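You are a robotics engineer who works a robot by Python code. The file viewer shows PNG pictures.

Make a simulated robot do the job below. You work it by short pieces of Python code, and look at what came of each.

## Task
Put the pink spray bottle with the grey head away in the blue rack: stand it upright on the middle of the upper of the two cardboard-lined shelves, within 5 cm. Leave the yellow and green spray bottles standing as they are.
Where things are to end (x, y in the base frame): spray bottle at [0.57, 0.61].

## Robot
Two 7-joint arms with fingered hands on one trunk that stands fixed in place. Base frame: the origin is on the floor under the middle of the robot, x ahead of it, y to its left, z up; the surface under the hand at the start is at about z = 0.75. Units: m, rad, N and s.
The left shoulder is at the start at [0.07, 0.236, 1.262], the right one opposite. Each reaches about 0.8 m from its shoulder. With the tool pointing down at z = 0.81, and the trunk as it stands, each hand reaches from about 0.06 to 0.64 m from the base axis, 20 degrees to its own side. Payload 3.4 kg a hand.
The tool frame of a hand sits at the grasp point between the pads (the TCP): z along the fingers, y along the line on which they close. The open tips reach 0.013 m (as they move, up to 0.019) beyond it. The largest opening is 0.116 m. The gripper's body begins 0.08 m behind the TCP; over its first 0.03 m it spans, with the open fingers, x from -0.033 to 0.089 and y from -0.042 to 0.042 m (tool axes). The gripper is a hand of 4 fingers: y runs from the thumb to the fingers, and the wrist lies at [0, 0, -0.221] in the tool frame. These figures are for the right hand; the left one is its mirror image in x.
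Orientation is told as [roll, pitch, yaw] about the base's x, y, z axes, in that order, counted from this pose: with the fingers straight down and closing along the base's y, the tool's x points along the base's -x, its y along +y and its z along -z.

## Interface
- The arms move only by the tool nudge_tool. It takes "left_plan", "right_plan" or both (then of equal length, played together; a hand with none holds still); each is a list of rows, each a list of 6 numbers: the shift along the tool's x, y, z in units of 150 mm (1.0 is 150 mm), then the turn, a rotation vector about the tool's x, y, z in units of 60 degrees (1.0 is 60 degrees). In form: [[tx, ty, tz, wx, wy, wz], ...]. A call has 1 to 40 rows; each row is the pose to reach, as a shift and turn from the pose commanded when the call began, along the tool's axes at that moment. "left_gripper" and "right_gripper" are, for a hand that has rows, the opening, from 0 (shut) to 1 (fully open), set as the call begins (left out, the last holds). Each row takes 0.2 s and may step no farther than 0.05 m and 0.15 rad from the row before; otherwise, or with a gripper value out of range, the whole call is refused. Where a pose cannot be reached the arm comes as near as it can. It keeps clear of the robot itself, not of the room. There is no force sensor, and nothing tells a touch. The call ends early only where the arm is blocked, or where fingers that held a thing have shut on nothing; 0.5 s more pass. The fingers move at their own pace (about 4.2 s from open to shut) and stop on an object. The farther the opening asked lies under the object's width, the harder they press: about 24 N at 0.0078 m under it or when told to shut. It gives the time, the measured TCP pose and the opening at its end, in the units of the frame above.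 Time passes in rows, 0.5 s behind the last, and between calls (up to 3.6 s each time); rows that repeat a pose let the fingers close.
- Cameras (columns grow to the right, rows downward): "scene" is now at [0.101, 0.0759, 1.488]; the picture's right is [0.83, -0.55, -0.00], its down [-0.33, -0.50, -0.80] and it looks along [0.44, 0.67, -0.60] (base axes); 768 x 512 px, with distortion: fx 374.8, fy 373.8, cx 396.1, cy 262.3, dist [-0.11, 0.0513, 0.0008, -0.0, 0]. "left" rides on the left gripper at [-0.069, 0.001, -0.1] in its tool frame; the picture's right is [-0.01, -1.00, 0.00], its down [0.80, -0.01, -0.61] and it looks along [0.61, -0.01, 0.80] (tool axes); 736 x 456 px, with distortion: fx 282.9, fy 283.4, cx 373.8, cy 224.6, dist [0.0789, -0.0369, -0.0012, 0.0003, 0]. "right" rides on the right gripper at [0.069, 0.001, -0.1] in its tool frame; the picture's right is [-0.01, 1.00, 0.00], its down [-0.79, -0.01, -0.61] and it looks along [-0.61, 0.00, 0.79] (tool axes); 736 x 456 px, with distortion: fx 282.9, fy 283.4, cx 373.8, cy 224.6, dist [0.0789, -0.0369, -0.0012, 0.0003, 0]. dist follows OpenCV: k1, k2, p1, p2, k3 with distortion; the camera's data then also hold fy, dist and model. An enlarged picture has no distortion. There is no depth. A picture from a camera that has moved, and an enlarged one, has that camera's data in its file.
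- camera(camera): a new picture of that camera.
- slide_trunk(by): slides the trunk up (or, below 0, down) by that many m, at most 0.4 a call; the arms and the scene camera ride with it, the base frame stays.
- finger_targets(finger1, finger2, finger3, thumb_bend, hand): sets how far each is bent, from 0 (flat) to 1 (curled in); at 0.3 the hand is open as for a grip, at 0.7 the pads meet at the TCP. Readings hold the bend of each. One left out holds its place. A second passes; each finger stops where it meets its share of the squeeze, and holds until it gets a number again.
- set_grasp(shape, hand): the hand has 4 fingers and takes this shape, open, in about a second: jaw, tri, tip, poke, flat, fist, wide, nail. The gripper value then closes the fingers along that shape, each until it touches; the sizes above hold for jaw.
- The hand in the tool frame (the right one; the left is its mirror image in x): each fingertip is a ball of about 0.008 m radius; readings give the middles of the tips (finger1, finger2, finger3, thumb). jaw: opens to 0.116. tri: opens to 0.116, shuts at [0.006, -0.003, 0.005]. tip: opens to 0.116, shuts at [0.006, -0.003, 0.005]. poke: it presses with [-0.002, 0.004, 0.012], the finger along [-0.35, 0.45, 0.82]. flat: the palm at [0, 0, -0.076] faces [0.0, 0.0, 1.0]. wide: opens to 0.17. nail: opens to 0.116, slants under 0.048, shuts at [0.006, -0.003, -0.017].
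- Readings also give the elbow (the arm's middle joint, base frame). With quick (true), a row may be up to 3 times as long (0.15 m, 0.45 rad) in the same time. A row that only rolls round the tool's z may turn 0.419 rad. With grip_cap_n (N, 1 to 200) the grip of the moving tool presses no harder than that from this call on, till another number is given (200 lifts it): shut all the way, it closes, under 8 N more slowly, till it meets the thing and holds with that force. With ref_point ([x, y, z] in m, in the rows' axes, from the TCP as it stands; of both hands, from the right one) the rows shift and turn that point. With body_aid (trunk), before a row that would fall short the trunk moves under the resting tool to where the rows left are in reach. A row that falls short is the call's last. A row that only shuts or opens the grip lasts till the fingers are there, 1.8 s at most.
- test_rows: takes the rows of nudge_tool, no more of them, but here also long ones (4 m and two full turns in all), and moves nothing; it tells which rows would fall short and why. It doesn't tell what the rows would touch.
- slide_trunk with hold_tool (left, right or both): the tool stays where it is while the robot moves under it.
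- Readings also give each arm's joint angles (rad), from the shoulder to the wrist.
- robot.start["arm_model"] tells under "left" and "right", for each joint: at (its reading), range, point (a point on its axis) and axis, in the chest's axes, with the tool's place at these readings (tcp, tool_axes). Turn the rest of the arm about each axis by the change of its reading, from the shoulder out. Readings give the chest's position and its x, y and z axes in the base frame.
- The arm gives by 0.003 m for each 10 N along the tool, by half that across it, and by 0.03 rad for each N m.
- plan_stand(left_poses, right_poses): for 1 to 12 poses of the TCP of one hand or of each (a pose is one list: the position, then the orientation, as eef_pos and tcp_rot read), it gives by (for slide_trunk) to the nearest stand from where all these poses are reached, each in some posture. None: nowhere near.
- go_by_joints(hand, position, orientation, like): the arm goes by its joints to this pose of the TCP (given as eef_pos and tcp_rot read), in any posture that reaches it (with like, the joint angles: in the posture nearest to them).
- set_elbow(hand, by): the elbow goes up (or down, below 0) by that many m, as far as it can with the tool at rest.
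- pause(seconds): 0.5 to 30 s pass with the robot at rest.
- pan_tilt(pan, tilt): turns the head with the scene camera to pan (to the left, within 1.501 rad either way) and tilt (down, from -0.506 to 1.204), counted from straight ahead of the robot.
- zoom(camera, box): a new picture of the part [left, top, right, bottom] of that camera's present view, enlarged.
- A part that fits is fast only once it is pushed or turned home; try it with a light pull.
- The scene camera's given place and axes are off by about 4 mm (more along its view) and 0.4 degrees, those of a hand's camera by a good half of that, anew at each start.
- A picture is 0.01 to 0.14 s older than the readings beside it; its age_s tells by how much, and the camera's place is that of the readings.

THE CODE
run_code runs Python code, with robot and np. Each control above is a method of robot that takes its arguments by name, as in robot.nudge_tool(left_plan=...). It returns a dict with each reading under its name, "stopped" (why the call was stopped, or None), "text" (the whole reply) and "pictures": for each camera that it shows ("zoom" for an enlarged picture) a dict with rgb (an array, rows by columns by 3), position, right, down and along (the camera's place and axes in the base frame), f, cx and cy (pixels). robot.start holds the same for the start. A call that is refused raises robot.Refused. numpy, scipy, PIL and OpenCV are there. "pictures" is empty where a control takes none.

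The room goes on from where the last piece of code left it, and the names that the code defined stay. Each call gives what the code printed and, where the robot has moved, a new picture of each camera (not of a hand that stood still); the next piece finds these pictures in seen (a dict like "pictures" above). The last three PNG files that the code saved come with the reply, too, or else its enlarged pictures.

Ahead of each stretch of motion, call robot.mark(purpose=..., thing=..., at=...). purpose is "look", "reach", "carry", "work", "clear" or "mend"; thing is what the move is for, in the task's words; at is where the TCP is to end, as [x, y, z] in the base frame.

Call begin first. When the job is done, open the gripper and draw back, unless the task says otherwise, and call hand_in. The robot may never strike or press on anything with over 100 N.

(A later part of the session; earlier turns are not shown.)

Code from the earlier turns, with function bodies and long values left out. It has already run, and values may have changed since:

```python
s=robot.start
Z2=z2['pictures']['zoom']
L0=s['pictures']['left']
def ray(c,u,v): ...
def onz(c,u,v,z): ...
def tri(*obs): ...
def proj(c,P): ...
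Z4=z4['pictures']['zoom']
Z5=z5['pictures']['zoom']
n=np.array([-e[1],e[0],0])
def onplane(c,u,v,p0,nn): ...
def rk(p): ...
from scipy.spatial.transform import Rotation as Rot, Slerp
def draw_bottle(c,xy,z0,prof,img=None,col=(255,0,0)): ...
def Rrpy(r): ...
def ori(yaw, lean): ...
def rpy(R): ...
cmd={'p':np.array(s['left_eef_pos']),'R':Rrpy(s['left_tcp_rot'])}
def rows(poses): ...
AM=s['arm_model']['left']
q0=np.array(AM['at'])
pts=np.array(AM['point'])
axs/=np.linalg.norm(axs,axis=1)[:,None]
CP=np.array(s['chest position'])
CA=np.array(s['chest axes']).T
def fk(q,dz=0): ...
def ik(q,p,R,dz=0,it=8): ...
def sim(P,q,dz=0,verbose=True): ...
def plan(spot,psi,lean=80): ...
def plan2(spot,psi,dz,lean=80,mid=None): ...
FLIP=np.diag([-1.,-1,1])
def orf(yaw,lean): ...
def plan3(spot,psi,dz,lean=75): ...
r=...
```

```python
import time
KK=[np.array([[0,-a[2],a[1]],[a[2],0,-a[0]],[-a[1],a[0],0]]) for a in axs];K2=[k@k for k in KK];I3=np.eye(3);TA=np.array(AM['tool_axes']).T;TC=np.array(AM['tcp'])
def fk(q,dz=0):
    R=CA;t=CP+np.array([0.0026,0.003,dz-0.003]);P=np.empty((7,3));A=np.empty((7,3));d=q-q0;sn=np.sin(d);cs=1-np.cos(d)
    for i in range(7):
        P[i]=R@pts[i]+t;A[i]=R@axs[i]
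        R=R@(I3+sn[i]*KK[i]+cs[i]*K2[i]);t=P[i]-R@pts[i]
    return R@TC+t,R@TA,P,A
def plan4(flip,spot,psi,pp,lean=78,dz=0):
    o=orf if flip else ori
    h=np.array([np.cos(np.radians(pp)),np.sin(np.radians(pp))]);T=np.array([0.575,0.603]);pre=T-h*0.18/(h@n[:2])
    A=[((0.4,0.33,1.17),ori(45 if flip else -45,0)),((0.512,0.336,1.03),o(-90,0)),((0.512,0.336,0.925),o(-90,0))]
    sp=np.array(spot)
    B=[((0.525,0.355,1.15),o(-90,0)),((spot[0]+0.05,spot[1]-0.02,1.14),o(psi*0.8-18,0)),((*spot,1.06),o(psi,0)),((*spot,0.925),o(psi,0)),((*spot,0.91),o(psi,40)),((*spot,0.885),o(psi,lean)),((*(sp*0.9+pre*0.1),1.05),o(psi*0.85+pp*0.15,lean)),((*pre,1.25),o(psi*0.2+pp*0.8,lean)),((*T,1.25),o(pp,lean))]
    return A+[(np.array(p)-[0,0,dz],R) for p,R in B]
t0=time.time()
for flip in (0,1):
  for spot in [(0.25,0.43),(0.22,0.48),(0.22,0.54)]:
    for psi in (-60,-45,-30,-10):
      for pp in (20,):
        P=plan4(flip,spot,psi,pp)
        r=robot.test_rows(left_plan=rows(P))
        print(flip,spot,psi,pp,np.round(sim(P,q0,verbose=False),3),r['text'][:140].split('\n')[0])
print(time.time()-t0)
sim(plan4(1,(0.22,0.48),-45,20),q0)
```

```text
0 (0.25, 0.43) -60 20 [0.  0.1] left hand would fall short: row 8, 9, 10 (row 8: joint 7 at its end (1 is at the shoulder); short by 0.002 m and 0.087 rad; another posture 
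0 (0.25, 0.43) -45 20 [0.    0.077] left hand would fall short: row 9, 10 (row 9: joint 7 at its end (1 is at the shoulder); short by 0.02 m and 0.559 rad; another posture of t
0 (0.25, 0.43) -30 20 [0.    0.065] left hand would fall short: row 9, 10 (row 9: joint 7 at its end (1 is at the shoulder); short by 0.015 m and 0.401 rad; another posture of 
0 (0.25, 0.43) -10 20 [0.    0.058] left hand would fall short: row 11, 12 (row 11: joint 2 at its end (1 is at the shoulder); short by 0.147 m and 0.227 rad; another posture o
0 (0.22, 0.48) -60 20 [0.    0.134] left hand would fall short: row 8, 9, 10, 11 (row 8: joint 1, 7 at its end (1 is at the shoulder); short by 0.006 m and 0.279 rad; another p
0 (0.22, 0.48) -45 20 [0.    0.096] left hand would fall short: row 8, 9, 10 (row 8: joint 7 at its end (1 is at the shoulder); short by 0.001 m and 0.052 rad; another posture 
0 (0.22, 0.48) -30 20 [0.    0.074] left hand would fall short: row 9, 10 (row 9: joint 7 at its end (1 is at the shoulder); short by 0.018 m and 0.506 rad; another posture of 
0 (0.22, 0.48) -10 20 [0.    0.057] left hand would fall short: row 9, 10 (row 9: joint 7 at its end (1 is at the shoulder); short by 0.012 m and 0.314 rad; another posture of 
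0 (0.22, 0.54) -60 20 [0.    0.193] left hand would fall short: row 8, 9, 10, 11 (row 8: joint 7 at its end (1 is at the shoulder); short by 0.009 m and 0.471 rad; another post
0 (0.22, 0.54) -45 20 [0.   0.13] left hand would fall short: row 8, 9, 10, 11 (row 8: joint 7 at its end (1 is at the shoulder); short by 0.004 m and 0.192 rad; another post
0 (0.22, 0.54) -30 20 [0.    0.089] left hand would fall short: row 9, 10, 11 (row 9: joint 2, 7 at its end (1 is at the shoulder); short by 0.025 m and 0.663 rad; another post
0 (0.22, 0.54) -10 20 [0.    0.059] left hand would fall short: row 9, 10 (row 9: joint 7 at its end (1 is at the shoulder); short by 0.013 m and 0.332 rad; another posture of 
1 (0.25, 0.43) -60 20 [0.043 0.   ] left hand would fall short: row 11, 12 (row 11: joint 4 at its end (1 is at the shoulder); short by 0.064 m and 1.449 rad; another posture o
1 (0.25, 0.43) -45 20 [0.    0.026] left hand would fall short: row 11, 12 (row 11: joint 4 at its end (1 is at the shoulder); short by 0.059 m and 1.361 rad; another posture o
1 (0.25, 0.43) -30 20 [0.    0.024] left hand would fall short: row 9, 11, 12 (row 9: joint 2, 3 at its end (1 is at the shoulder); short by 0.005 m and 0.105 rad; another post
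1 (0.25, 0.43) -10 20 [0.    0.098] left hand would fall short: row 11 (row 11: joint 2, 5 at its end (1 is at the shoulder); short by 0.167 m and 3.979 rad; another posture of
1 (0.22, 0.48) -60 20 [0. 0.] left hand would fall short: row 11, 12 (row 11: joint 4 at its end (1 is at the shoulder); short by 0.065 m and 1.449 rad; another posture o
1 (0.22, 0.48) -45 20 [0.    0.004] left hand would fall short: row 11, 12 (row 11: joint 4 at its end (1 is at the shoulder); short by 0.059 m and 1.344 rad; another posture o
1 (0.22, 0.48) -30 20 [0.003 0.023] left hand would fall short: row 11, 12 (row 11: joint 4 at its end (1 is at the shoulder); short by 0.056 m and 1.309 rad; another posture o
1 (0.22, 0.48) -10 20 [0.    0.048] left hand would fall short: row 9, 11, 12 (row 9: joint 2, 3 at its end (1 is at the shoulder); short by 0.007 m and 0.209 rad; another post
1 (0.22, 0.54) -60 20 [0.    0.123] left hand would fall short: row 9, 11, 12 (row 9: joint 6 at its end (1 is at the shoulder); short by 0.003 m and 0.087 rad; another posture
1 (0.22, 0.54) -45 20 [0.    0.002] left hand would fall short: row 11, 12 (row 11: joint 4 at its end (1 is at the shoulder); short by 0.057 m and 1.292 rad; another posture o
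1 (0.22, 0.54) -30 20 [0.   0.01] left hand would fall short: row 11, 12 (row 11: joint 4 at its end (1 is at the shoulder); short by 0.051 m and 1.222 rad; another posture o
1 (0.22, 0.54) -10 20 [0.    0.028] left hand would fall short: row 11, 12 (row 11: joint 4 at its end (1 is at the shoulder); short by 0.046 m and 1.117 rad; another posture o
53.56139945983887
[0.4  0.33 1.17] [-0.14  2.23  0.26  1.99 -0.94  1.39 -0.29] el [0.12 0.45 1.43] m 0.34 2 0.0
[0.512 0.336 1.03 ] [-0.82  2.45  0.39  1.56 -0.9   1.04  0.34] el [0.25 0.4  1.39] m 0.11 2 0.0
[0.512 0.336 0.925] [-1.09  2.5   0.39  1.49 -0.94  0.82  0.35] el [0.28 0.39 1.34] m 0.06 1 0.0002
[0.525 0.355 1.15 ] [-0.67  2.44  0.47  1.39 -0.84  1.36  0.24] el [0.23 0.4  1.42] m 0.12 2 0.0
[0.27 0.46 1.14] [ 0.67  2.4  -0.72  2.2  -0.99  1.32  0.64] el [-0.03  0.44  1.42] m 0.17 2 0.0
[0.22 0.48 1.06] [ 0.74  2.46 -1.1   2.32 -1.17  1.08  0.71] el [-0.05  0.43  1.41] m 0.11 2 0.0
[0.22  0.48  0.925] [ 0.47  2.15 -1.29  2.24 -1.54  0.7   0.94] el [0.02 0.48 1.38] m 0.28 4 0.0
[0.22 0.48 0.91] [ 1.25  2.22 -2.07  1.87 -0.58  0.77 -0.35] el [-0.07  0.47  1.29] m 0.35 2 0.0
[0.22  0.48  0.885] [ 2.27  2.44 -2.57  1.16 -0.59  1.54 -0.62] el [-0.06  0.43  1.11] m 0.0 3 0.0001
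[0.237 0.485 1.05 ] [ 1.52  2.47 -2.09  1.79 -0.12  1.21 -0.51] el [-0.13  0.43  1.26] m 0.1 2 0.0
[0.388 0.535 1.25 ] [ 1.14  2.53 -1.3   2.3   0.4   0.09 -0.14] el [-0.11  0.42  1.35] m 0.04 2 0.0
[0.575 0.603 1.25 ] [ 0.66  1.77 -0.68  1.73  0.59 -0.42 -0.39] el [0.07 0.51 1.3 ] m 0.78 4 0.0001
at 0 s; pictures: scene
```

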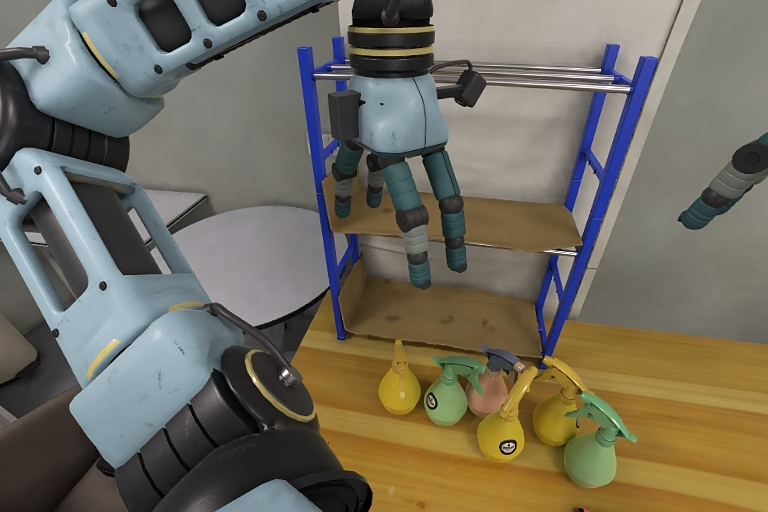

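```python
def plan5(spot,psi,lean=78,dz=0,v=0):
    o=orf
    A=[((0.4,0.33,1.17),ori(45,0)),((0.512,0.336,1.03),o(-90,0)),((0.512,0.336,0.925),o(-90,0))]
    B=[((0.525,0.355,1.15),o(-90,0)),((spot[0]+0.09,spot[1]-0.02,1.15),o(psi*0.7-27,0)),((*spot,1.08),o(psi,0)),((*spot,0.925),o(psi,0)),((*spot,0.91),o(psi,40)),((*spot,0.885),o(psi,lean)),((spot[0]+0.03,spot[1]+0.02,1.1),o(psi+5,lean))]
    B+=[[((0.37,0.54,1.25),o(-20,lean)),((0.47,0.54,1.25),o(10,lean)),((0.575,0.603,1.25),o(30,lean))],
        [((0.42,0.48,1.25),o(-25,lean)),((0.5,0.53,1.25),o(5,lean)),((0.575,0.603,1.25),o(30,lean))],
        [((0.33,0.59,1.25),o(-15,lean)),((0.45,0.58,1.25),o(15,lean)),((0.575,0.603,1.25),o(30,lean))]][v]
    return A+[(np.array(p)-[0,0,dz],R) for p,R in B]
for spot in [(0.25,0.43),(0.22,0.48),(0.22,0.53)]:
    for psi in (-45,-30):
      for v in (0,1,2):
        P=plan5(spot,psi,v=v)
        r=robot.test_rows(left_plan=rows(P))
        print(spot,psi,v,np.round(sim(P,q0,verbose=False),3),r['text'][:140].split('\n')[0])
```

```text
(0.25, 0.43) -45 0 [0.    0.027] left hand would fall short: row 12, 13 (row 12: joint 6 at its end (1 is at the shoulder); short by 0.072 m and 4.224 rad; another posture o
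(0.25, 0.43) -45 1 [0.    0.027] left hand would fall short: row 12, 13 (row 12: joint 6 at its end (1 is at the shoulder); short by 0.066 m and 4.084 rad; another posture o
(0.25, 0.43) -45 2 [0.    0.027] left hand would fall short: row 12 (row 12: joint 6 at its end (1 is at the shoulder); short by 0.092 m and 4.485 rad; another posture of th
(0.25, 0.43) -30 0 [0.    0.024] left hand would fall short: row 9, 12, 13 (row 9: joint 2, 3 at its end (1 is at the shoulder); short by 0.004 m and 0.105 rad; another post
(0.25, 0.43) -30 1 [0.    0.024] left hand would fall short: row 9, 12, 13 (row 9: joint 2, 3 at its end (1 is at the shoulder); short by 0.004 m and 0.105 rad; another post
(0.25, 0.43) -30 2 [0.    0.024] left hand would fall short: row 9, 12, 13 (row 9: joint 2, 3 at its end (1 is at the shoulder); short by 0.004 m and 0.105 rad; another post
(0.22, 0.48) -45 0 [0. 0.] left hand would fall short: row 12 (row 12: joint 3, 6 at its end (1 is at the shoulder); short by 0.074 m and 4.363 rad; another posture of
(0.22, 0.48) -45 1 [0. 0.] left hand would fall short: row 12, 13 (row 12: joint 3, 6 at its end (1 is at the shoulder); short by 0.068 m and 4.189 rad; another postur
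(0.22, 0.48) -45 2 [0. 0.] left hand would fall short: row 12 (row 12: joint 6 at its end (1 is at the shoulder); short by 0.096 m and 4.66 rad; another posture of the
(0.22, 0.48) -30 0 [0.002 0.   ] left hand would fall short: row 12, 13 (row 12: joint 6 at its end (1 is at the shoulder); short by 0.072 m and 4.206 rad; another posture o
(0.22, 0.48) -30 1 [0.002 0.   ] left hand would fall short: row 12, 13 (row 12: joint 3, 6 at its end (1 is at the shoulder); short by 0.068 m and 4.189 rad; another postur
(0.22, 0.48) -30 2 [0.002 0.   ] left hand would fall short: row 12, 13 (row 12: joint 6 at its end (1 is at the shoulder); short by 0.092 m and 4.485 rad; another posture o
(0.22, 0.53) -45 0 [0.    0.002] left hand would fall short: row 12, 13 (row 12: joint 6 at its end (1 is at the shoulder); short by 0.072 m and 4.206 rad; another posture o
(0.22, 0.53) -45 1 [0.    0.002] left hand would fall short: row 12, 13 (row 12: joint 6 at its end (1 is at the shoulder); short by 0.066 m and 4.084 rad; another posture o
(0.22, 0.53) -45 2 [0.    0.002] left hand would fall short: row 12, 13 (row 12: joint 6 at its end (1 is at the shoulder); short by 0.092 m and 4.485 rad; another posture o
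(0.22, 0.53) -30 0 [0. 0.] left hand would fall short: row 12, 13 (row 12: joint 3, 6 at its end (1 is at the shoulder); short by 0.075 m and 4.346 rad; another postur
(0.22, 0.53) -30 1 [0. 0.] left hand would fall short: row 12, 13 (row 12: joint 3, 6 at its end (1 is at the shoulder); short by 0.069 m and 4.189 rad; another postur
(0.22, 0.53) -30 2 [0. 0.] left hand would fall short: row 12, 13 (row 12: joint 6 at its end (1 is at the shoulder); short by 0.096 m and 4.66 rad; another posture of
at 0 s; pictures: scene
```

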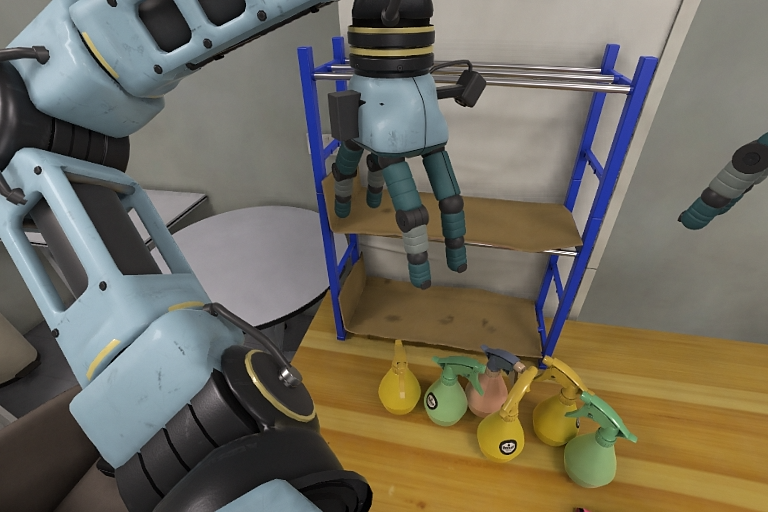

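```python
def rows(poses):
    out=[];prev=np.zeros(3)
    for p,R in poses:
        w=Rot.from_matrix(cmd['R'].T@R).as_rotvec();a=np.linalg.norm(w)
        if a>1e-6:
            w2=w*(1-2*np.pi/a)
            if np.linalg.norm(w2-prev)<np.linalg.norm(w-prev): w=w2
        prev=w
        out.append(list(cmd['R'].T@(np.array(p)-cmd['p'])/0.15)+list(w/np.radians(60)))
    return [[float(x) for x in r] for r in out]
for spot in [(0.28,0.36),(0.25,0.43),(0.22,0.48),(0.22,0.53)]:
    for psi in (-60,-45,-30):
      for v in (0,1):
        P=plan5(spot,psi,v=v)
        r=robot.test_rows(left_plan=rows(P))
        print(spot,psi,v,r['text'][:140].split('\n')[0])
sim(plan5((0.22,0.48),-45),q0)
for u,v in [(215,115),(270,150),(312,185),(300,260),(262,296)]:
    print([rk(onz(L0,u,v,z)) for z in (0.7,0.8,0.9)])
zg=robot.zoom(camera='scene',box=[0,330,200,512]);ZG=zg['pictures']['zoom']
zh=robot.zoom(camera='left',box=[150,90,400,320]);ZH=zh['pictures']['zoom']
```

```text
(0.28, 0.36) -60 0 every row is in reach
(0.28, 0.36) -60 1 every row is in reach
(0.28, 0.36) -45 0 every row is in reach
(0.28, 0.36) -45 1 every row is in reach
(0.28, 0.36) -30 0 every row is in reach
(0.28, 0.36) -30 1 every row is in reach
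(0.25, 0.43) -60 0 every row is in reach
(0.25, 0.43) -60 1 every row is in reach
(0.25, 0.43) -45 0 every row is in reach
(0.25, 0.43) -45 1 every row is in reach
(0.25, 0.43) -30 0 left hand would fall short: row 9 (row 9: joint 2, 3 at its end (1 is at the shoulder); short by 0.004 m and 0.105 rad; another posture of t
(0.25, 0.43) -30 1 left hand would fall short: row 9 (row 9: joint 2, 3 at its end (1 is at the shoulder); short by 0.004 m and 0.105 rad; another posture of t
(0.22, 0.48) -60 0 every row is in reach
(0.22, 0.48) -60 1 every row is in reach
(0.22, 0.48) -45 0 every row is in reach
(0.22, 0.48) -45 1 every row is in reach
(0.22, 0.48) -30 0 every row is in reach
(0.22, 0.48) -30 1 every row is in reach
(0.22, 0.53) -60 0 every row is in reach
(0.22, 0.53) -60 1 every row is in reach
(0.22, 0.53) -45 0 every row is in reach
(0.22, 0.53) -45 1 every row is in reach
(0.22, 0.53) -30 0 every row is in reach
(0.22, 0.53) -30 1 every row is in reach
[0.4  0.33 1.17] [-0.14  2.23  0.26  1.99 -0.94  1.39 -0.29] el [0.12 0.45 1.43] m 0.34 2 0.0
[0.512 0.336 1.03 ] [-0.82  2.45  0.39  1.56 -0.9   1.04  0.34] el [0.25 0.4  1.39] m 0.11 2 0.0
[0.512 0.336 0.925] [-1.09  2.5   0.39  1.49 -0.94  0.82  0.35] el [0.28 0.39 1.34] m 0.06 1 0.0002
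[0.525 0.355 1.15 ] [-0.67  2.44  0.47  1.39 -0.84  1.36  0.24] el [0.23 0.4  1.42] m 0.12 2 0.0
[0.31 0.46 1.15] [ 0.51  2.3  -0.56  2.08 -0.98  1.35  0.61] el [0.01 0.45 1.42] m 0.26 2 0.0
[0.22 0.48 1.08] [ 0.78  2.48 -1.05  2.32 -1.13  1.15  0.69] el [-0.06  0.43  1.41] m 0.08 2 0.0
[0.22  0.48  0.925] [ 0.45  2.16 -1.28  2.24 -1.53  0.69  0.94] el [0.02 0.48 1.38] m 0.28 4 0.0
[0.22 0.48 0.91] [ 1.24  2.21 -2.07  1.87 -0.58  0.77 -0.36] el [-0.07  0.47  1.29] m 0.35 2 0.0
[0.22  0.48  0.885] [ 2.27  2.44 -2.57  1.16 -0.59  1.54 -0.62] el [-0.06  0.43  1.11] m 0.0 3 0.0001
[0.25 0.5  1.1 ] [ 1.49  2.42 -1.92  1.74 -0.13  1.32 -0.37] el [-0.11  0.44  1.27] m 0.15 2 0.0
[0.37 0.54 1.25] [ 1.3   2.35 -1.39  1.88 -0.05  0.82  0.11] el [-0.09  0.45  1.31] m 0.22 2 0.0
[0.47 0.54 1.25] [ 0.9   2.25 -1.07  2.16  0.   -0.16  0.34] el [-0.04  0.47  1.37] m 0.32 2 0.0
[0.575 0.603 1.25 ] [ 0.1   1.97 -0.29  1.79  0.37 -0.6   0.14] el [0.09 0.49 1.36] m 0.6 2 0.0
[array([-0.172, -0.159,  0.7  ]), array([-0.112, -0.175,  0.8  ]), array([-0.053, -0.191,  0.9  ])]
[array([-0.154, -0.297,  0.7  ]), array([-0.097, -0.293,  0.8  ]), array([-0.04, -0.29,  0.9 ])]
[array([-0.159, -0.436,  0.7  ]), array([-0.102, -0.413,  0.8  ]), array([-0.044, -0.39 ,  0.9  ])]
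[array([-0.426, -0.589,  0.7  ]), array([-0.331, -0.545,  0.8  ]), array([-0.236, -0.5  ,  0.9  ])]
[array([-0.684, -0.602,  0.7  ]), array([-0.553, -0.556,  0.8  ]), array([-0.421, -0.51 ,  0.9  ])]
at 0 s; pictures: scene, 184_zoom.png, 185_zoom.png
```

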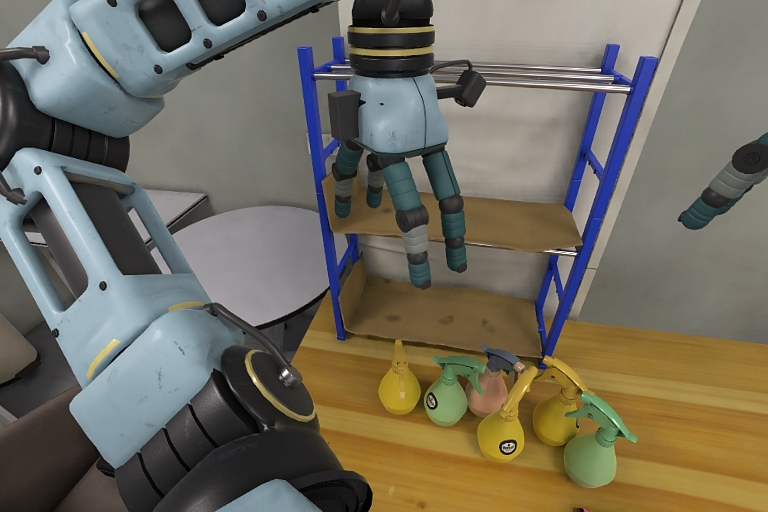

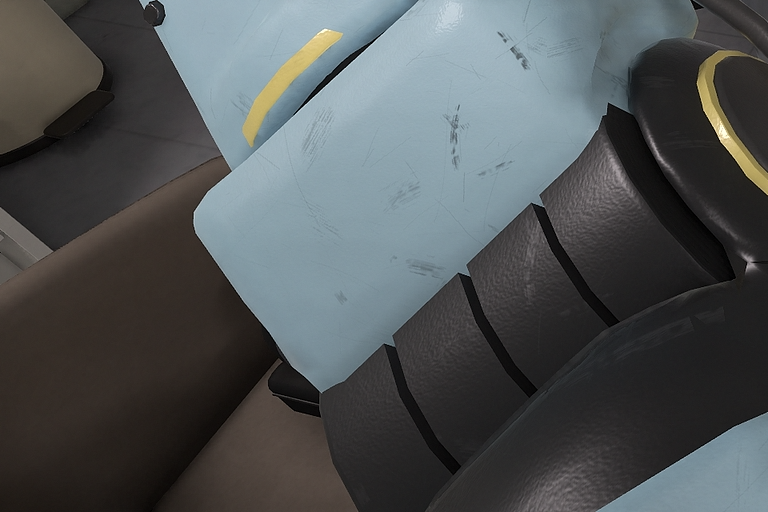

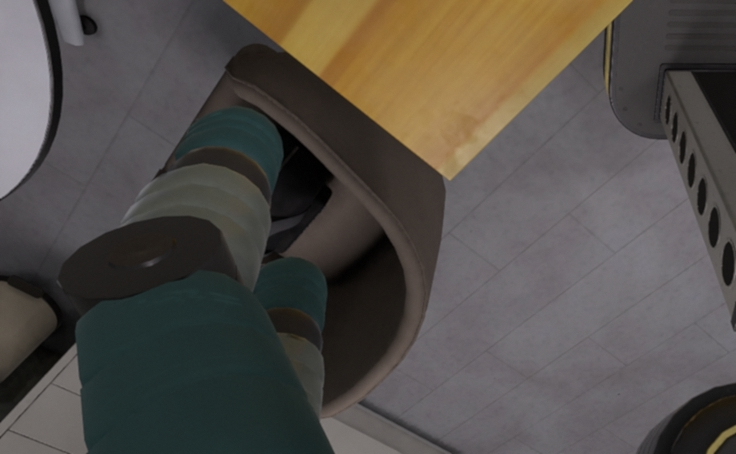

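```python
from scipy.interpolate import PchipInterpolator
state=np.array([*s['left_eef_pos'],-180.,0.])   # x,y,z,heading,lean (hand as orf)
def path(wps,v=0.035,w=0.125,ramp=3):
    W=np.array([state]+[list(x) for x in wps],float)
    def cost(D): return np.maximum(np.linalg.norm(D[:,:3],axis=1)/v,np.radians(np.linalg.norm(D[:,3:],axis=1))/w)
    u=np.r_[0,np.cumsum(cost(np.diff(W,axis=0)))]
    f=PchipInterpolator(u,W);uu=np.linspace(0,u[-1],400);X=f(uu)
    c=np.r_[0,np.cumsum(cost(np.diff(X,axis=0)))]
    N=1
    while True:
        k=np.arange(N);sp=np.minimum(1,np.minimum(k+1,N-k)/ramp)
        if sp.sum()>=c[-1]:break
        N+=1
    return f(np.interp(np.cumsum(sp)/sp.sum()*c[-1],c,uu))
def poses(X): return [(x[:3],orf(x[3],x[4])) for x in X]
def show(r):
    print('stopped',r['stopped'])
    for k in ('clock','left_eef_pos','left_tcp_rot','left_width','left_bend','left_fingertips','left_joint angles','left_elbow','chest position'): print(k,r.get(k))
def go(X,**kw):
    global state
    P=poses(X);r=robot.nudge_tool(left_plan=rows(P),**kw)
    state=np.array(X[-1]);cmd['p']=np.array(P[-1][0]);cmd['R']=P[-1][1]
    show(r);print('err',(np.array(r['left_eef_pos'])-cmd['p']).round(4),Rot.from_matrix(Rrpy(r['left_tcp_rot'])@cmd['R'].T).as_rotvec().round(3))
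    return r
X=path([(0.455,0.333,1.13,-105,0),(0.512,0.336,1.0,-90,0)])
print(X.round(3));t=robot.test_rows(left_plan=rows(poses(X)));print(t['text'])
if t['text'].startswith('every'):
    robot.mark(purpose='reach',thing='pink spray bottle',at=[0.512,0.336,0.925])
    r=go(X,left_gripper=0.38)
```

```text
[[   0.262    0.324    1.309 -177.658    0.   ]
 [   0.273    0.324    1.305 -172.974    0.   ]
 [   0.29     0.325    1.297 -165.948    0.   ]
 [   0.307    0.326    1.288 -158.922    0.   ]
 [   0.324    0.327    1.277 -151.895    0.   ]
 [   0.342    0.327    1.263 -144.869    0.   ]
 [   0.36     0.328    1.247 -137.843    0.   ]
 [   0.378    0.329    1.228 -130.817    0.   ]
 [   0.398    0.33     1.207 -123.791    0.   ]
 [   0.418    0.331    1.182 -116.765    0.   ]
 [   0.438    0.332    1.154 -110.099    0.   ]
 [   0.458    0.333    1.126 -104.199    0.   ]
 [   0.474    0.334    1.096  -99.485    0.   ]
 [   0.488    0.335    1.064  -95.746    0.   ]
 [   0.5      0.335    1.032  -92.641    0.   ]
 [   0.508    0.336    1.011  -90.836    0.   ]
 [   0.512    0.336    1.     -90.       0.   ]]
every row is in reach
left fingertips at the last pose, as now bent (base frame): [[0.445, 0.353, 0.997], [0.445, 0.315, 0.997], [0.577, 0.315, 0.997], [0.577, 0.353, 0.997]]
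stopped None
clock 4.7
left_eef_pos [0.5121, 0.3329, 1.0039]
left_tcp_rot [0.002, -0.001, 1.568]
left_width 0.0434
left_bend [0.55, 0.55, 0.55, 0.55]
left_fingertips [[-0.0192, 0.0292, 0.0056], [0.0195, 0.0298, 0.0049], [0.0195, -0.0298, 0.0052], [-0.0192, -0.0301, 0.0045]]
left_joint angles [-0.909, 2.407, 0.464, 1.566, -1.009, 1.026, 0.393]
left_elbow [0.2537, 0.4103, 1.3726]
chest position [0.0033, 0.0016, 1.2619]
err [ 0.0001 -0.0031  0.0039] [ 0.001  0.002 -0.003]
at 5 s; pictures: scene, left
```

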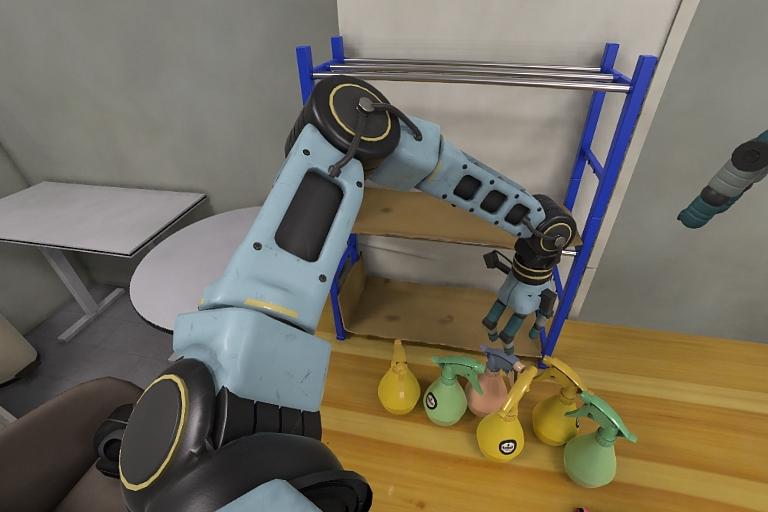

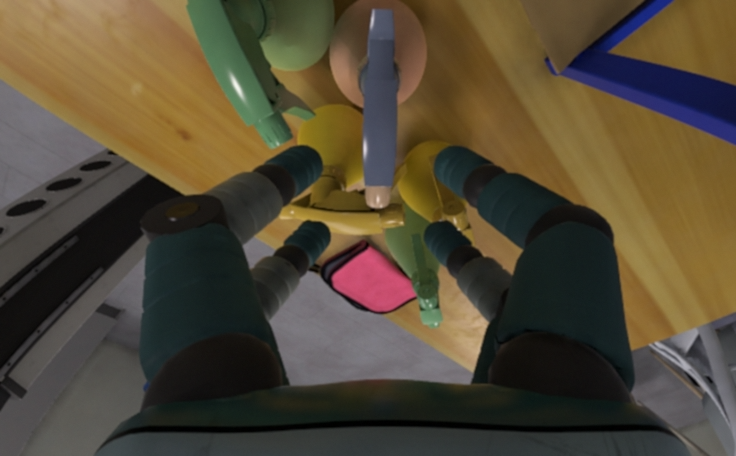

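```python
L1=seen['left'];S1=seen['scene']
print({a:b for a,b in L1.items() if a!='rgb'});print({a:b for a,b in S1.items() if a!='rgb'})
a=robot.zoom(camera='left',box=[220,0,520,260]);ZL1=a['pictures']['zoom']
b=robot.zoom(camera='scene',box=[420,240,600,420]);ZS1=b['pictures']['zoom']
c=robot.zoom(camera='right',box=[440,40,700,240]);ZR1=c['pictures']['zoom']
print(robot.camera(camera='left')['text'])
```

```text
{'position': array([0.5109, 0.4013, 1.1045]), 'right': array([ 1.0e+00,  5.9e-03, -6.0e-04]), 'down': array([ 0.0051, -0.7961,  0.6051]), 'along': array([ 0.0031, -0.6051, -0.7961]), 'f': 282.9, 'cx': 373.8, 'cy': 224.6, 'fy': 283.4, 'dist': array([ 0.0789, -0.0369, -0.0012,  0.0003,  0.    ]), 'model': 'radial', 'age_s': 0.021}
{'position': array([0.1027, 0.0757, 1.4872]), 'right': array([ 0.8333, -0.5528, -0.0014]), 'down': array([-0.3334, -0.5004, -0.799 ]), 'along': array([ 0.441 ,  0.6663, -0.6013]), 'f': 374.8, 'cx': 396.1, 'cy': 262.3, 'fy': 373.8, 'dist': array([-0.11  ,  0.0513,  0.0008, -0.    ,  0.    ]), 'model': 'radial', 'age_s': 0.028}
taken
at 5 s; pictures: 190_zoom.png, 191_zoom.png, 192_zoom.png
```

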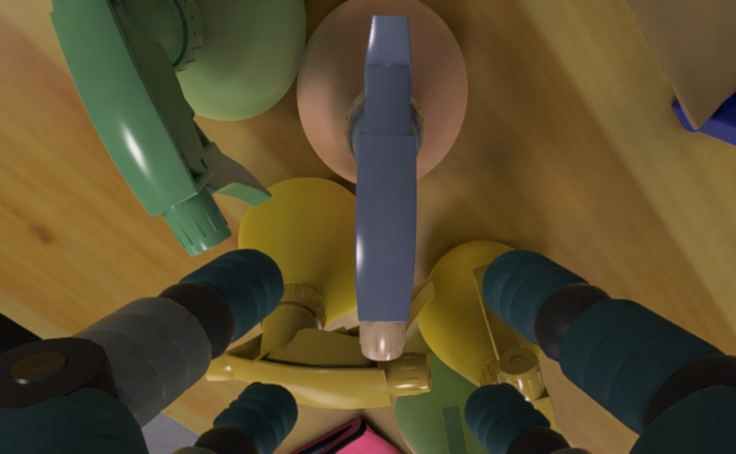

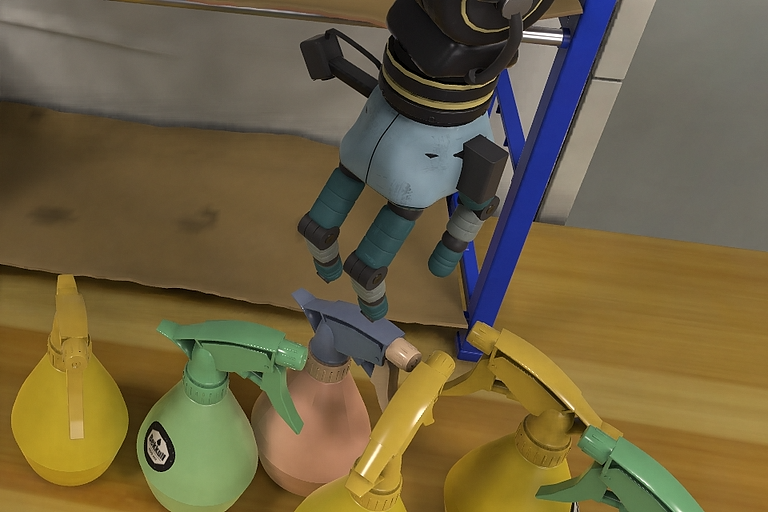

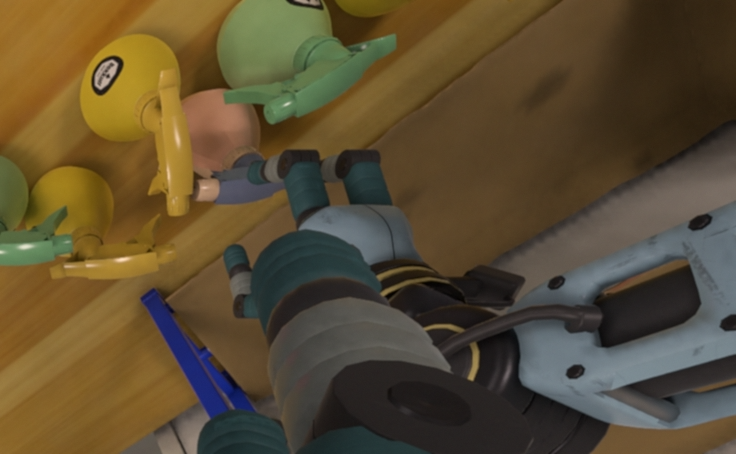

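```python
print(ZL1['position'],ZS1['position'],ZR1['position'])
def t3(nm,a,b,c):
    print(nm,tri(a,b,c),'| L+S',tri(a,c)[0],'| L+R',tri(b,c)[0])
t3('front -x',(Z4,461,186),(Z5,334,331),(ZL1,358,321))
t3('front +x',(Z4,502,158),(Z5,324,391),(ZL1,408,322))
t3('tail -x',(Z4,251,72),(Z5,565,310),(ZL1,373,15))
t3('tail +x',(Z4,275,58),(Z5,556,344),(ZL1,408,16))
t3('step +x',(Z4,355,85),(Z5,475,366),(ZL1,417,135))
t3('green noz',(Z4,281,212),(Z5,464,154),(ZL1,209,245))
t3('green trig',(Z4,271,372),(Z5,346,110),(ZL1,262,199))
t3('yel noz',(Z4,590,208),(Z5,224,418),(ZL1,430,373))
t3('foot',(Z4,620,217),(Z2,254,429),(ZL1,672,103))
def tips(r): return np.array(r['left_eef_pos'])+np.array(r['left_fingertips'])@Rrpy(r['left_tcp_rot']).T
T=tips(r);print(T.round(4))
for c in (ZL1,ZS1,ZR1): print(proj(c,T).round(0).tolist())
print('knuckle',tri((ZS1,305,226),(ZR1,356,153)),tri((ZS1,353,268),(ZR1,297,154)))
for u,v in [(298,88),(467,90),(382,186)]: print(onz(ZL1,u,v,0.79).round(4))
```

```text
[0.5109 0.4013 1.1045] [0.1027 0.0757 1.4872] [0.3367 0.0773 1.4731]
front -x (array([0.5062, 0.3089, 0.9433]), array([0.002 , 0.0008, 0.0013])) | L+S [0.5066 0.3088 0.9432] | L+R [0.5055 0.3095 0.9424]
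front +x (array([0.5239, 0.3094, 0.9442]), array([0.0021, 0.0012, 0.001 ])) | L+S [0.5245 0.3088 0.9433] | L+R [0.5232 0.3104 0.9443]
tail -x (array([0.5116, 0.3962, 0.9063]), array([0.003 , 0.0008, 0.0023])) | L+S [0.512  0.396  0.9055] | L+R [0.5109 0.3978 0.9054]
tail +x (array([0.5223, 0.3963, 0.9066]), array([0.0032, 0.0013, 0.0019])) | L+S [0.523  0.396  0.9052] | L+R [0.5216 0.3978 0.9064]
step +x (array([0.5253, 0.3656, 0.9204]), array([0.0026, 0.0016, 0.0012])) | L+S [0.5263 0.3652 0.9193] | L+R [0.5246 0.3667 0.9198]
green noz (array([0.4576, 0.3343, 0.9397]), array([0.0032, 0.0005, 0.0027])) | L+S [0.4579 0.3343 0.9397] | L+R [0.4566 0.3356 0.9386]
green trig (array([0.4611, 0.3276, 0.8661]), array([0.0034, 0.0011, 0.0023])) | L+S [0.4615 0.3271 0.8654] | L+R [0.4601 0.3291 0.8654]
yel noz (array([0.5341, 0.2837, 0.9396]), array([0.0019, 0.001 , 0.0011])) | L+S [0.5346 0.2837 0.9397] | L+R [0.5335 0.284  0.9385]
foot (array([0.7129, 0.3491, 0.723 ]), array([0.0059, 0.0075, 0.0058])) | L+S [0.7009 0.3507 0.7376] | L+R [0.7192 0.3476 0.7092]
[[0.4829 0.3522 0.9984]
 [0.4822 0.3135 0.999 ]
 [0.5418 0.3133 0.9986]
 [0.5422 0.352  0.9994]]
[[248.0, 277.0], [266.0, 413.0], [488.0, 413.0], [514.0, 282.0]]
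[[322.0, 261.0], [367.0, 301.0], [433.0, 261.0], [387.0, 222.0]]
[[317.0, 173.0], [263.0, 173.0], [239.0, 253.0], [290.0, 254.0]]
knuckle (array([0.4563, 0.3472, 1.0461]), array([0.0027, 0.0027])) (array([0.4566, 0.3099, 1.0456]), array([0.0017, 0.0017]))
[0.4701 0.3646 0.79  ]
[0.5604 0.3642 0.79  ]
[0.5157 0.3146 0.79  ]
at 5 s; pictures: none, as the robot has not moved
```

```python
def sync(r):
    cmd['p']=np.array(r['left_eef_pos']);state[:3]=cmd['p']
sync(r)
X=path([(0.5152,0.341,0.96,-90.5,6),(0.5155,0.341,0.921,-91,8)],v=0.018,ramp=2)
t=robot.test_rows(left_plan=rows(poses(X)));print(len(X),t['text'])
if t['text'].startswith('every'):
    r=go(X,left_gripper=0.3)
    a=robot.zoom(camera='left',box=[240,80,520,320]);ZL2=a['pictures']['zoom']
    b=robot.zoom(camera='scene',box=[430,310,570,420]);ZS2=b['pictures']['zoom']
    print(tips(r).round(4))
```

```text
6 every row is in reach
left fingertips at the last pose, as now bent (base frame): [[0.485, 0.361, 0.911], [0.484, 0.323, 0.917], [0.544, 0.322, 0.917], [0.545, 0.36, 0.911]]
stopped None
clock 6.5
left_eef_pos [0.5156, 0.3425, 0.9199]
left_tcp_rot [0.0, 0.139, 1.547]
left_width 0.0347
left_bend [0.58, 0.58, 0.58, 0.58]
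left_fingertips [[-0.0187, 0.0247, 0.0042], [0.0189, 0.0251, 0.0039], [0.0193, -0.0246, 0.0046], [-0.019, -0.0249, 0.0044]]
left_joint angles [-1.154, 2.403, 0.445, 1.398, -0.813, 0.843, 0.122]
left_elbow [0.2735, 0.4122, 1.3237]
chest position [0.0033, 0.0014, 1.2617]
err [ 0.0001  0.0015 -0.0011] [ 0.001 -0.    -0.006]
[[0.4913 0.361  0.9131]
 [0.49   0.3238 0.9187]
 [0.5397 0.3222 0.918 ]
 [0.5409 0.3601 0.9129]]
at 7 s; pictures: scene, left, 196_zoom.png, 197_zoom.png
```

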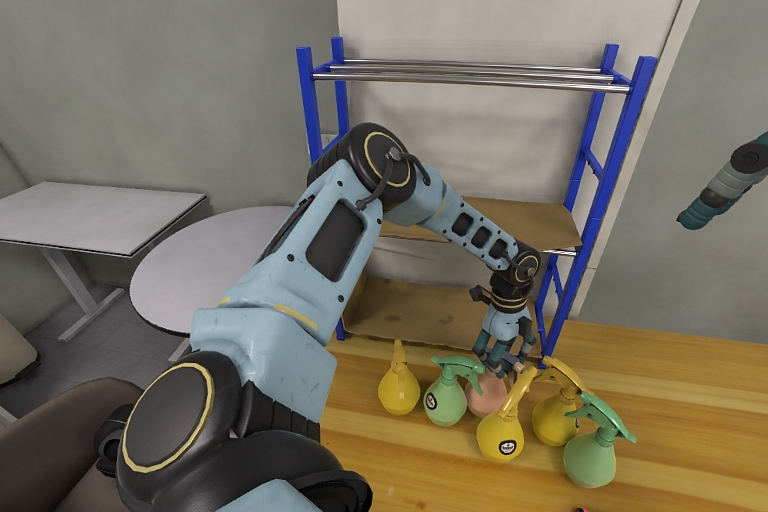

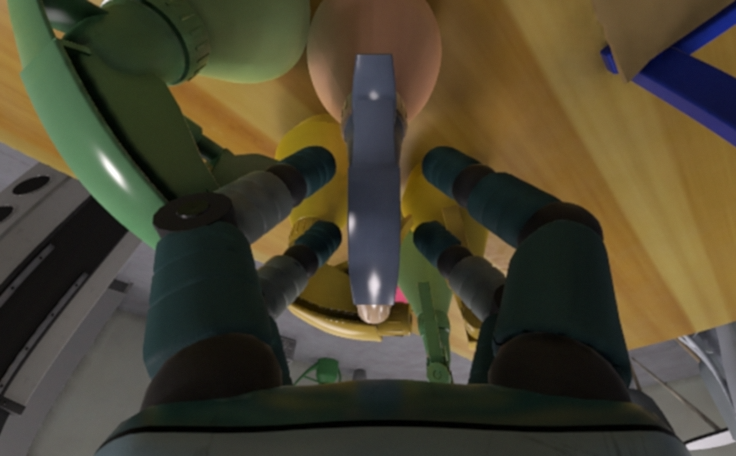

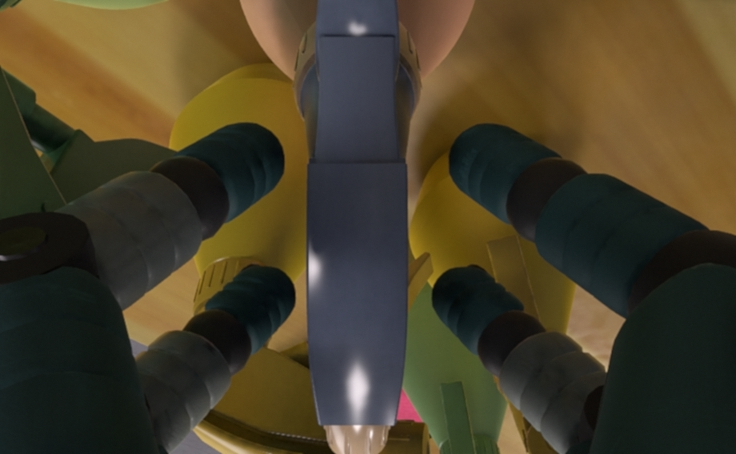

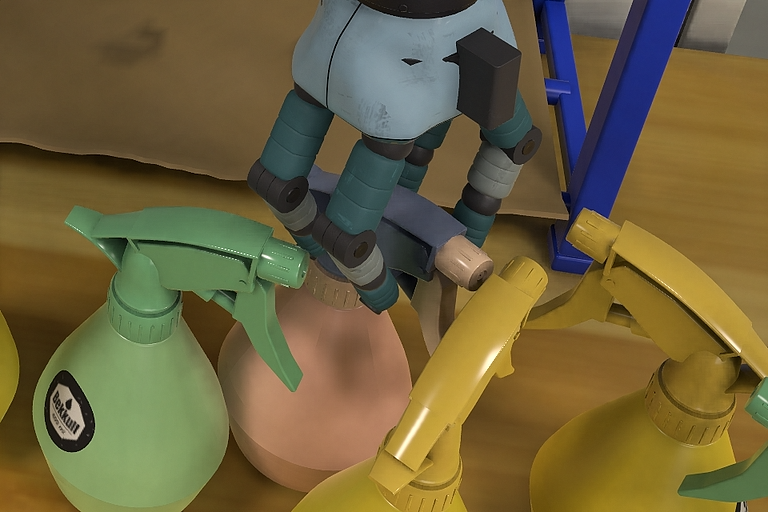

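```python
L2=seen['left']
print(tri((ZL1,417,135),(ZL2,406,162),(Z4,355,85)),tri((ZL1,358,321),(ZL2,319,425),(Z4,461,186)),tri((ZL1,672,103),(L2,600,50),(Z4,620,217)))
x=state.copy();x[0]-=0.001
r=go(np.array([x,x,x]),left_gripper=0.0)
a=robot.zoom(camera='left',box=[240,80,520,320]);ZL3=a['pictures']['zoom']
b=robot.zoom(camera='scene',box=[430,310,570,420]);ZS3=b['pictures']['zoom']
print(tips(r).round(4));rg=r
```

```text
(array([0.5255, 0.365 , 0.9201]), array([0.0017, 0.0009, 0.0021])) (array([0.5062, 0.3087, 0.9438]), array([0.0016, 0.0005, 0.0017])) (array([0.7   , 0.3504, 0.7381]), array([0.0018, 0.001 , 0.0024]))
stopped None
clock 8.5
left_eef_pos [0.5144, 0.3416, 0.9196]
left_tcp_rot [0.002, 0.139, 1.547]
left_width 0.013
left_bend [0.65, 0.66, 0.68, 0.66]
left_fingertips [[-0.019, 0.0152, 0.0038], [0.0193, 0.0141, 0.0039], [0.0197, -0.0125, 0.0046], [-0.0175, -0.0114, 0.0043]]
left_joint angles [-1.15, 2.405, 0.442, 1.405, -0.815, 0.84, 0.129]
left_elbow [0.2735, 0.4122, 1.3237]
chest position [0.0035, 0.0015, 1.2617]
err [-0.0001  0.0006 -0.0014] [ 0.001  0.002 -0.007]
[[0.4996 0.3603 0.9132]
 [0.4998 0.3223 0.9184]
 [0.5264 0.3212 0.9177]
 [0.5262 0.3581 0.9129]]
at 9 s; pictures: scene, left, 200_zoom.png, 201_zoom.png
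```

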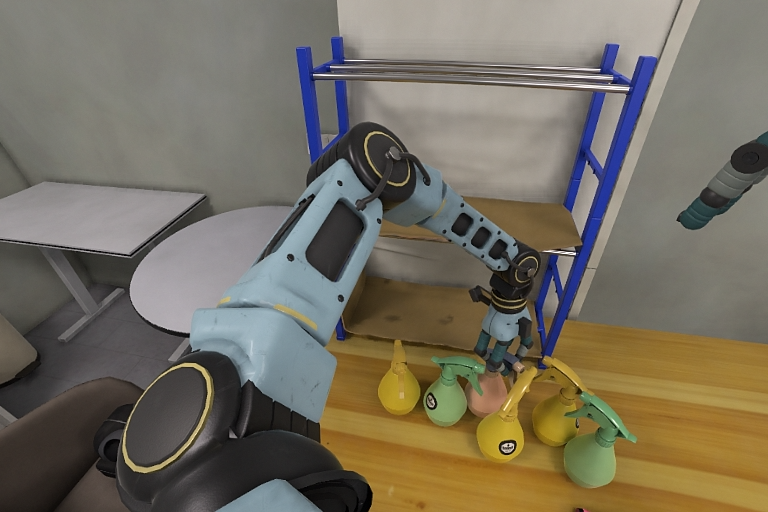

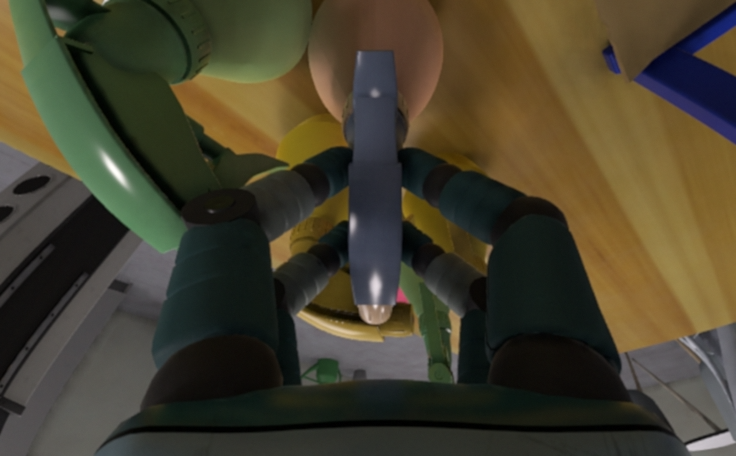

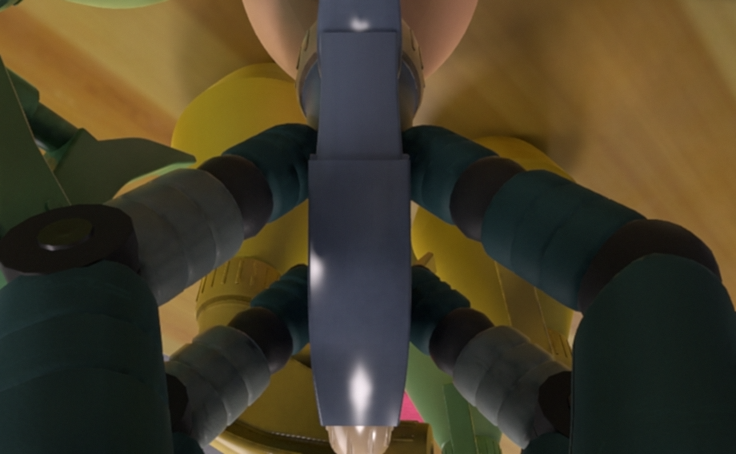

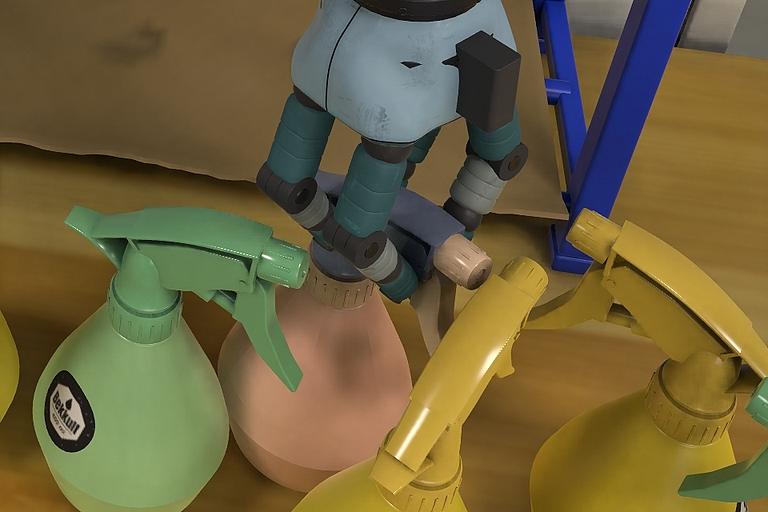

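```python
robot.mark(purpose='carry',thing='pink spray bottle',at=[0.26,0.41,0.92])
X=path([(0.517,0.347,0.936,-91,7.5),(0.522,0.356,0.975,-91,4)],v=0.016,ramp=2)
t=robot.test_rows(left_plan=rows(poses(X)));print(X.round(3),t['text'])
if t['text'].startswith('every'):
    r=go(X)
    a=robot.zoom(camera='left',box=[240,80,520,320]);ZL4=a['pictures']['zoom']
    b=robot.zoom(camera='scene',box=[420,260,600,420]);ZS4=b['pictures']['zoom']
    c=robot.zoom(camera='right',box=[440,40,700,240]);ZR4=c['pictures']['zoom']
```

```text
[[  0.516   0.344   0.927 -91.      7.841]
 [  0.518   0.348   0.941 -91.      7.26 ]
 [  0.52    0.352   0.954 -91.      6.261]
 [  0.521   0.355   0.968 -91.      4.845]
 [  0.522   0.356   0.975 -91.      4.   ]] every row is in reach
left fingertips at the last pose, as now bent (base frame): [[0.506, 0.376, 0.968], [0.507, 0.338, 0.97], [0.532, 0.338, 0.97], [0.533, 0.375, 0.968]]
stopped None
clock 10.0
left_eef_pos [0.5218, 0.3572, 0.9743]
left_tcp_rot [-0.001, 0.07, 1.55]
left_width 0.013
left_bend [0.66, 0.66, 0.68, 0.66]
left_fingertips [[-0.0184, 0.014, 0.0039], [0.0193, 0.0141, 0.0039], [0.0197, -0.0125, 0.0046], [-0.0175, -0.0107, 0.004]]
left_joint angles [-0.99, 2.416, 0.391, 1.436, -0.848, 0.941, 0.171]
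left_elbow [0.264, 0.4087, 1.3601]
chest position [0.0035, 0.0014, 1.2617]
err [-0.0002  0.0012 -0.0007] [-0.    -0.001 -0.003]
at 10 s; pictures: scene, left, 205_zoom.png, 206_zoom.png, 207_zoom.png
```

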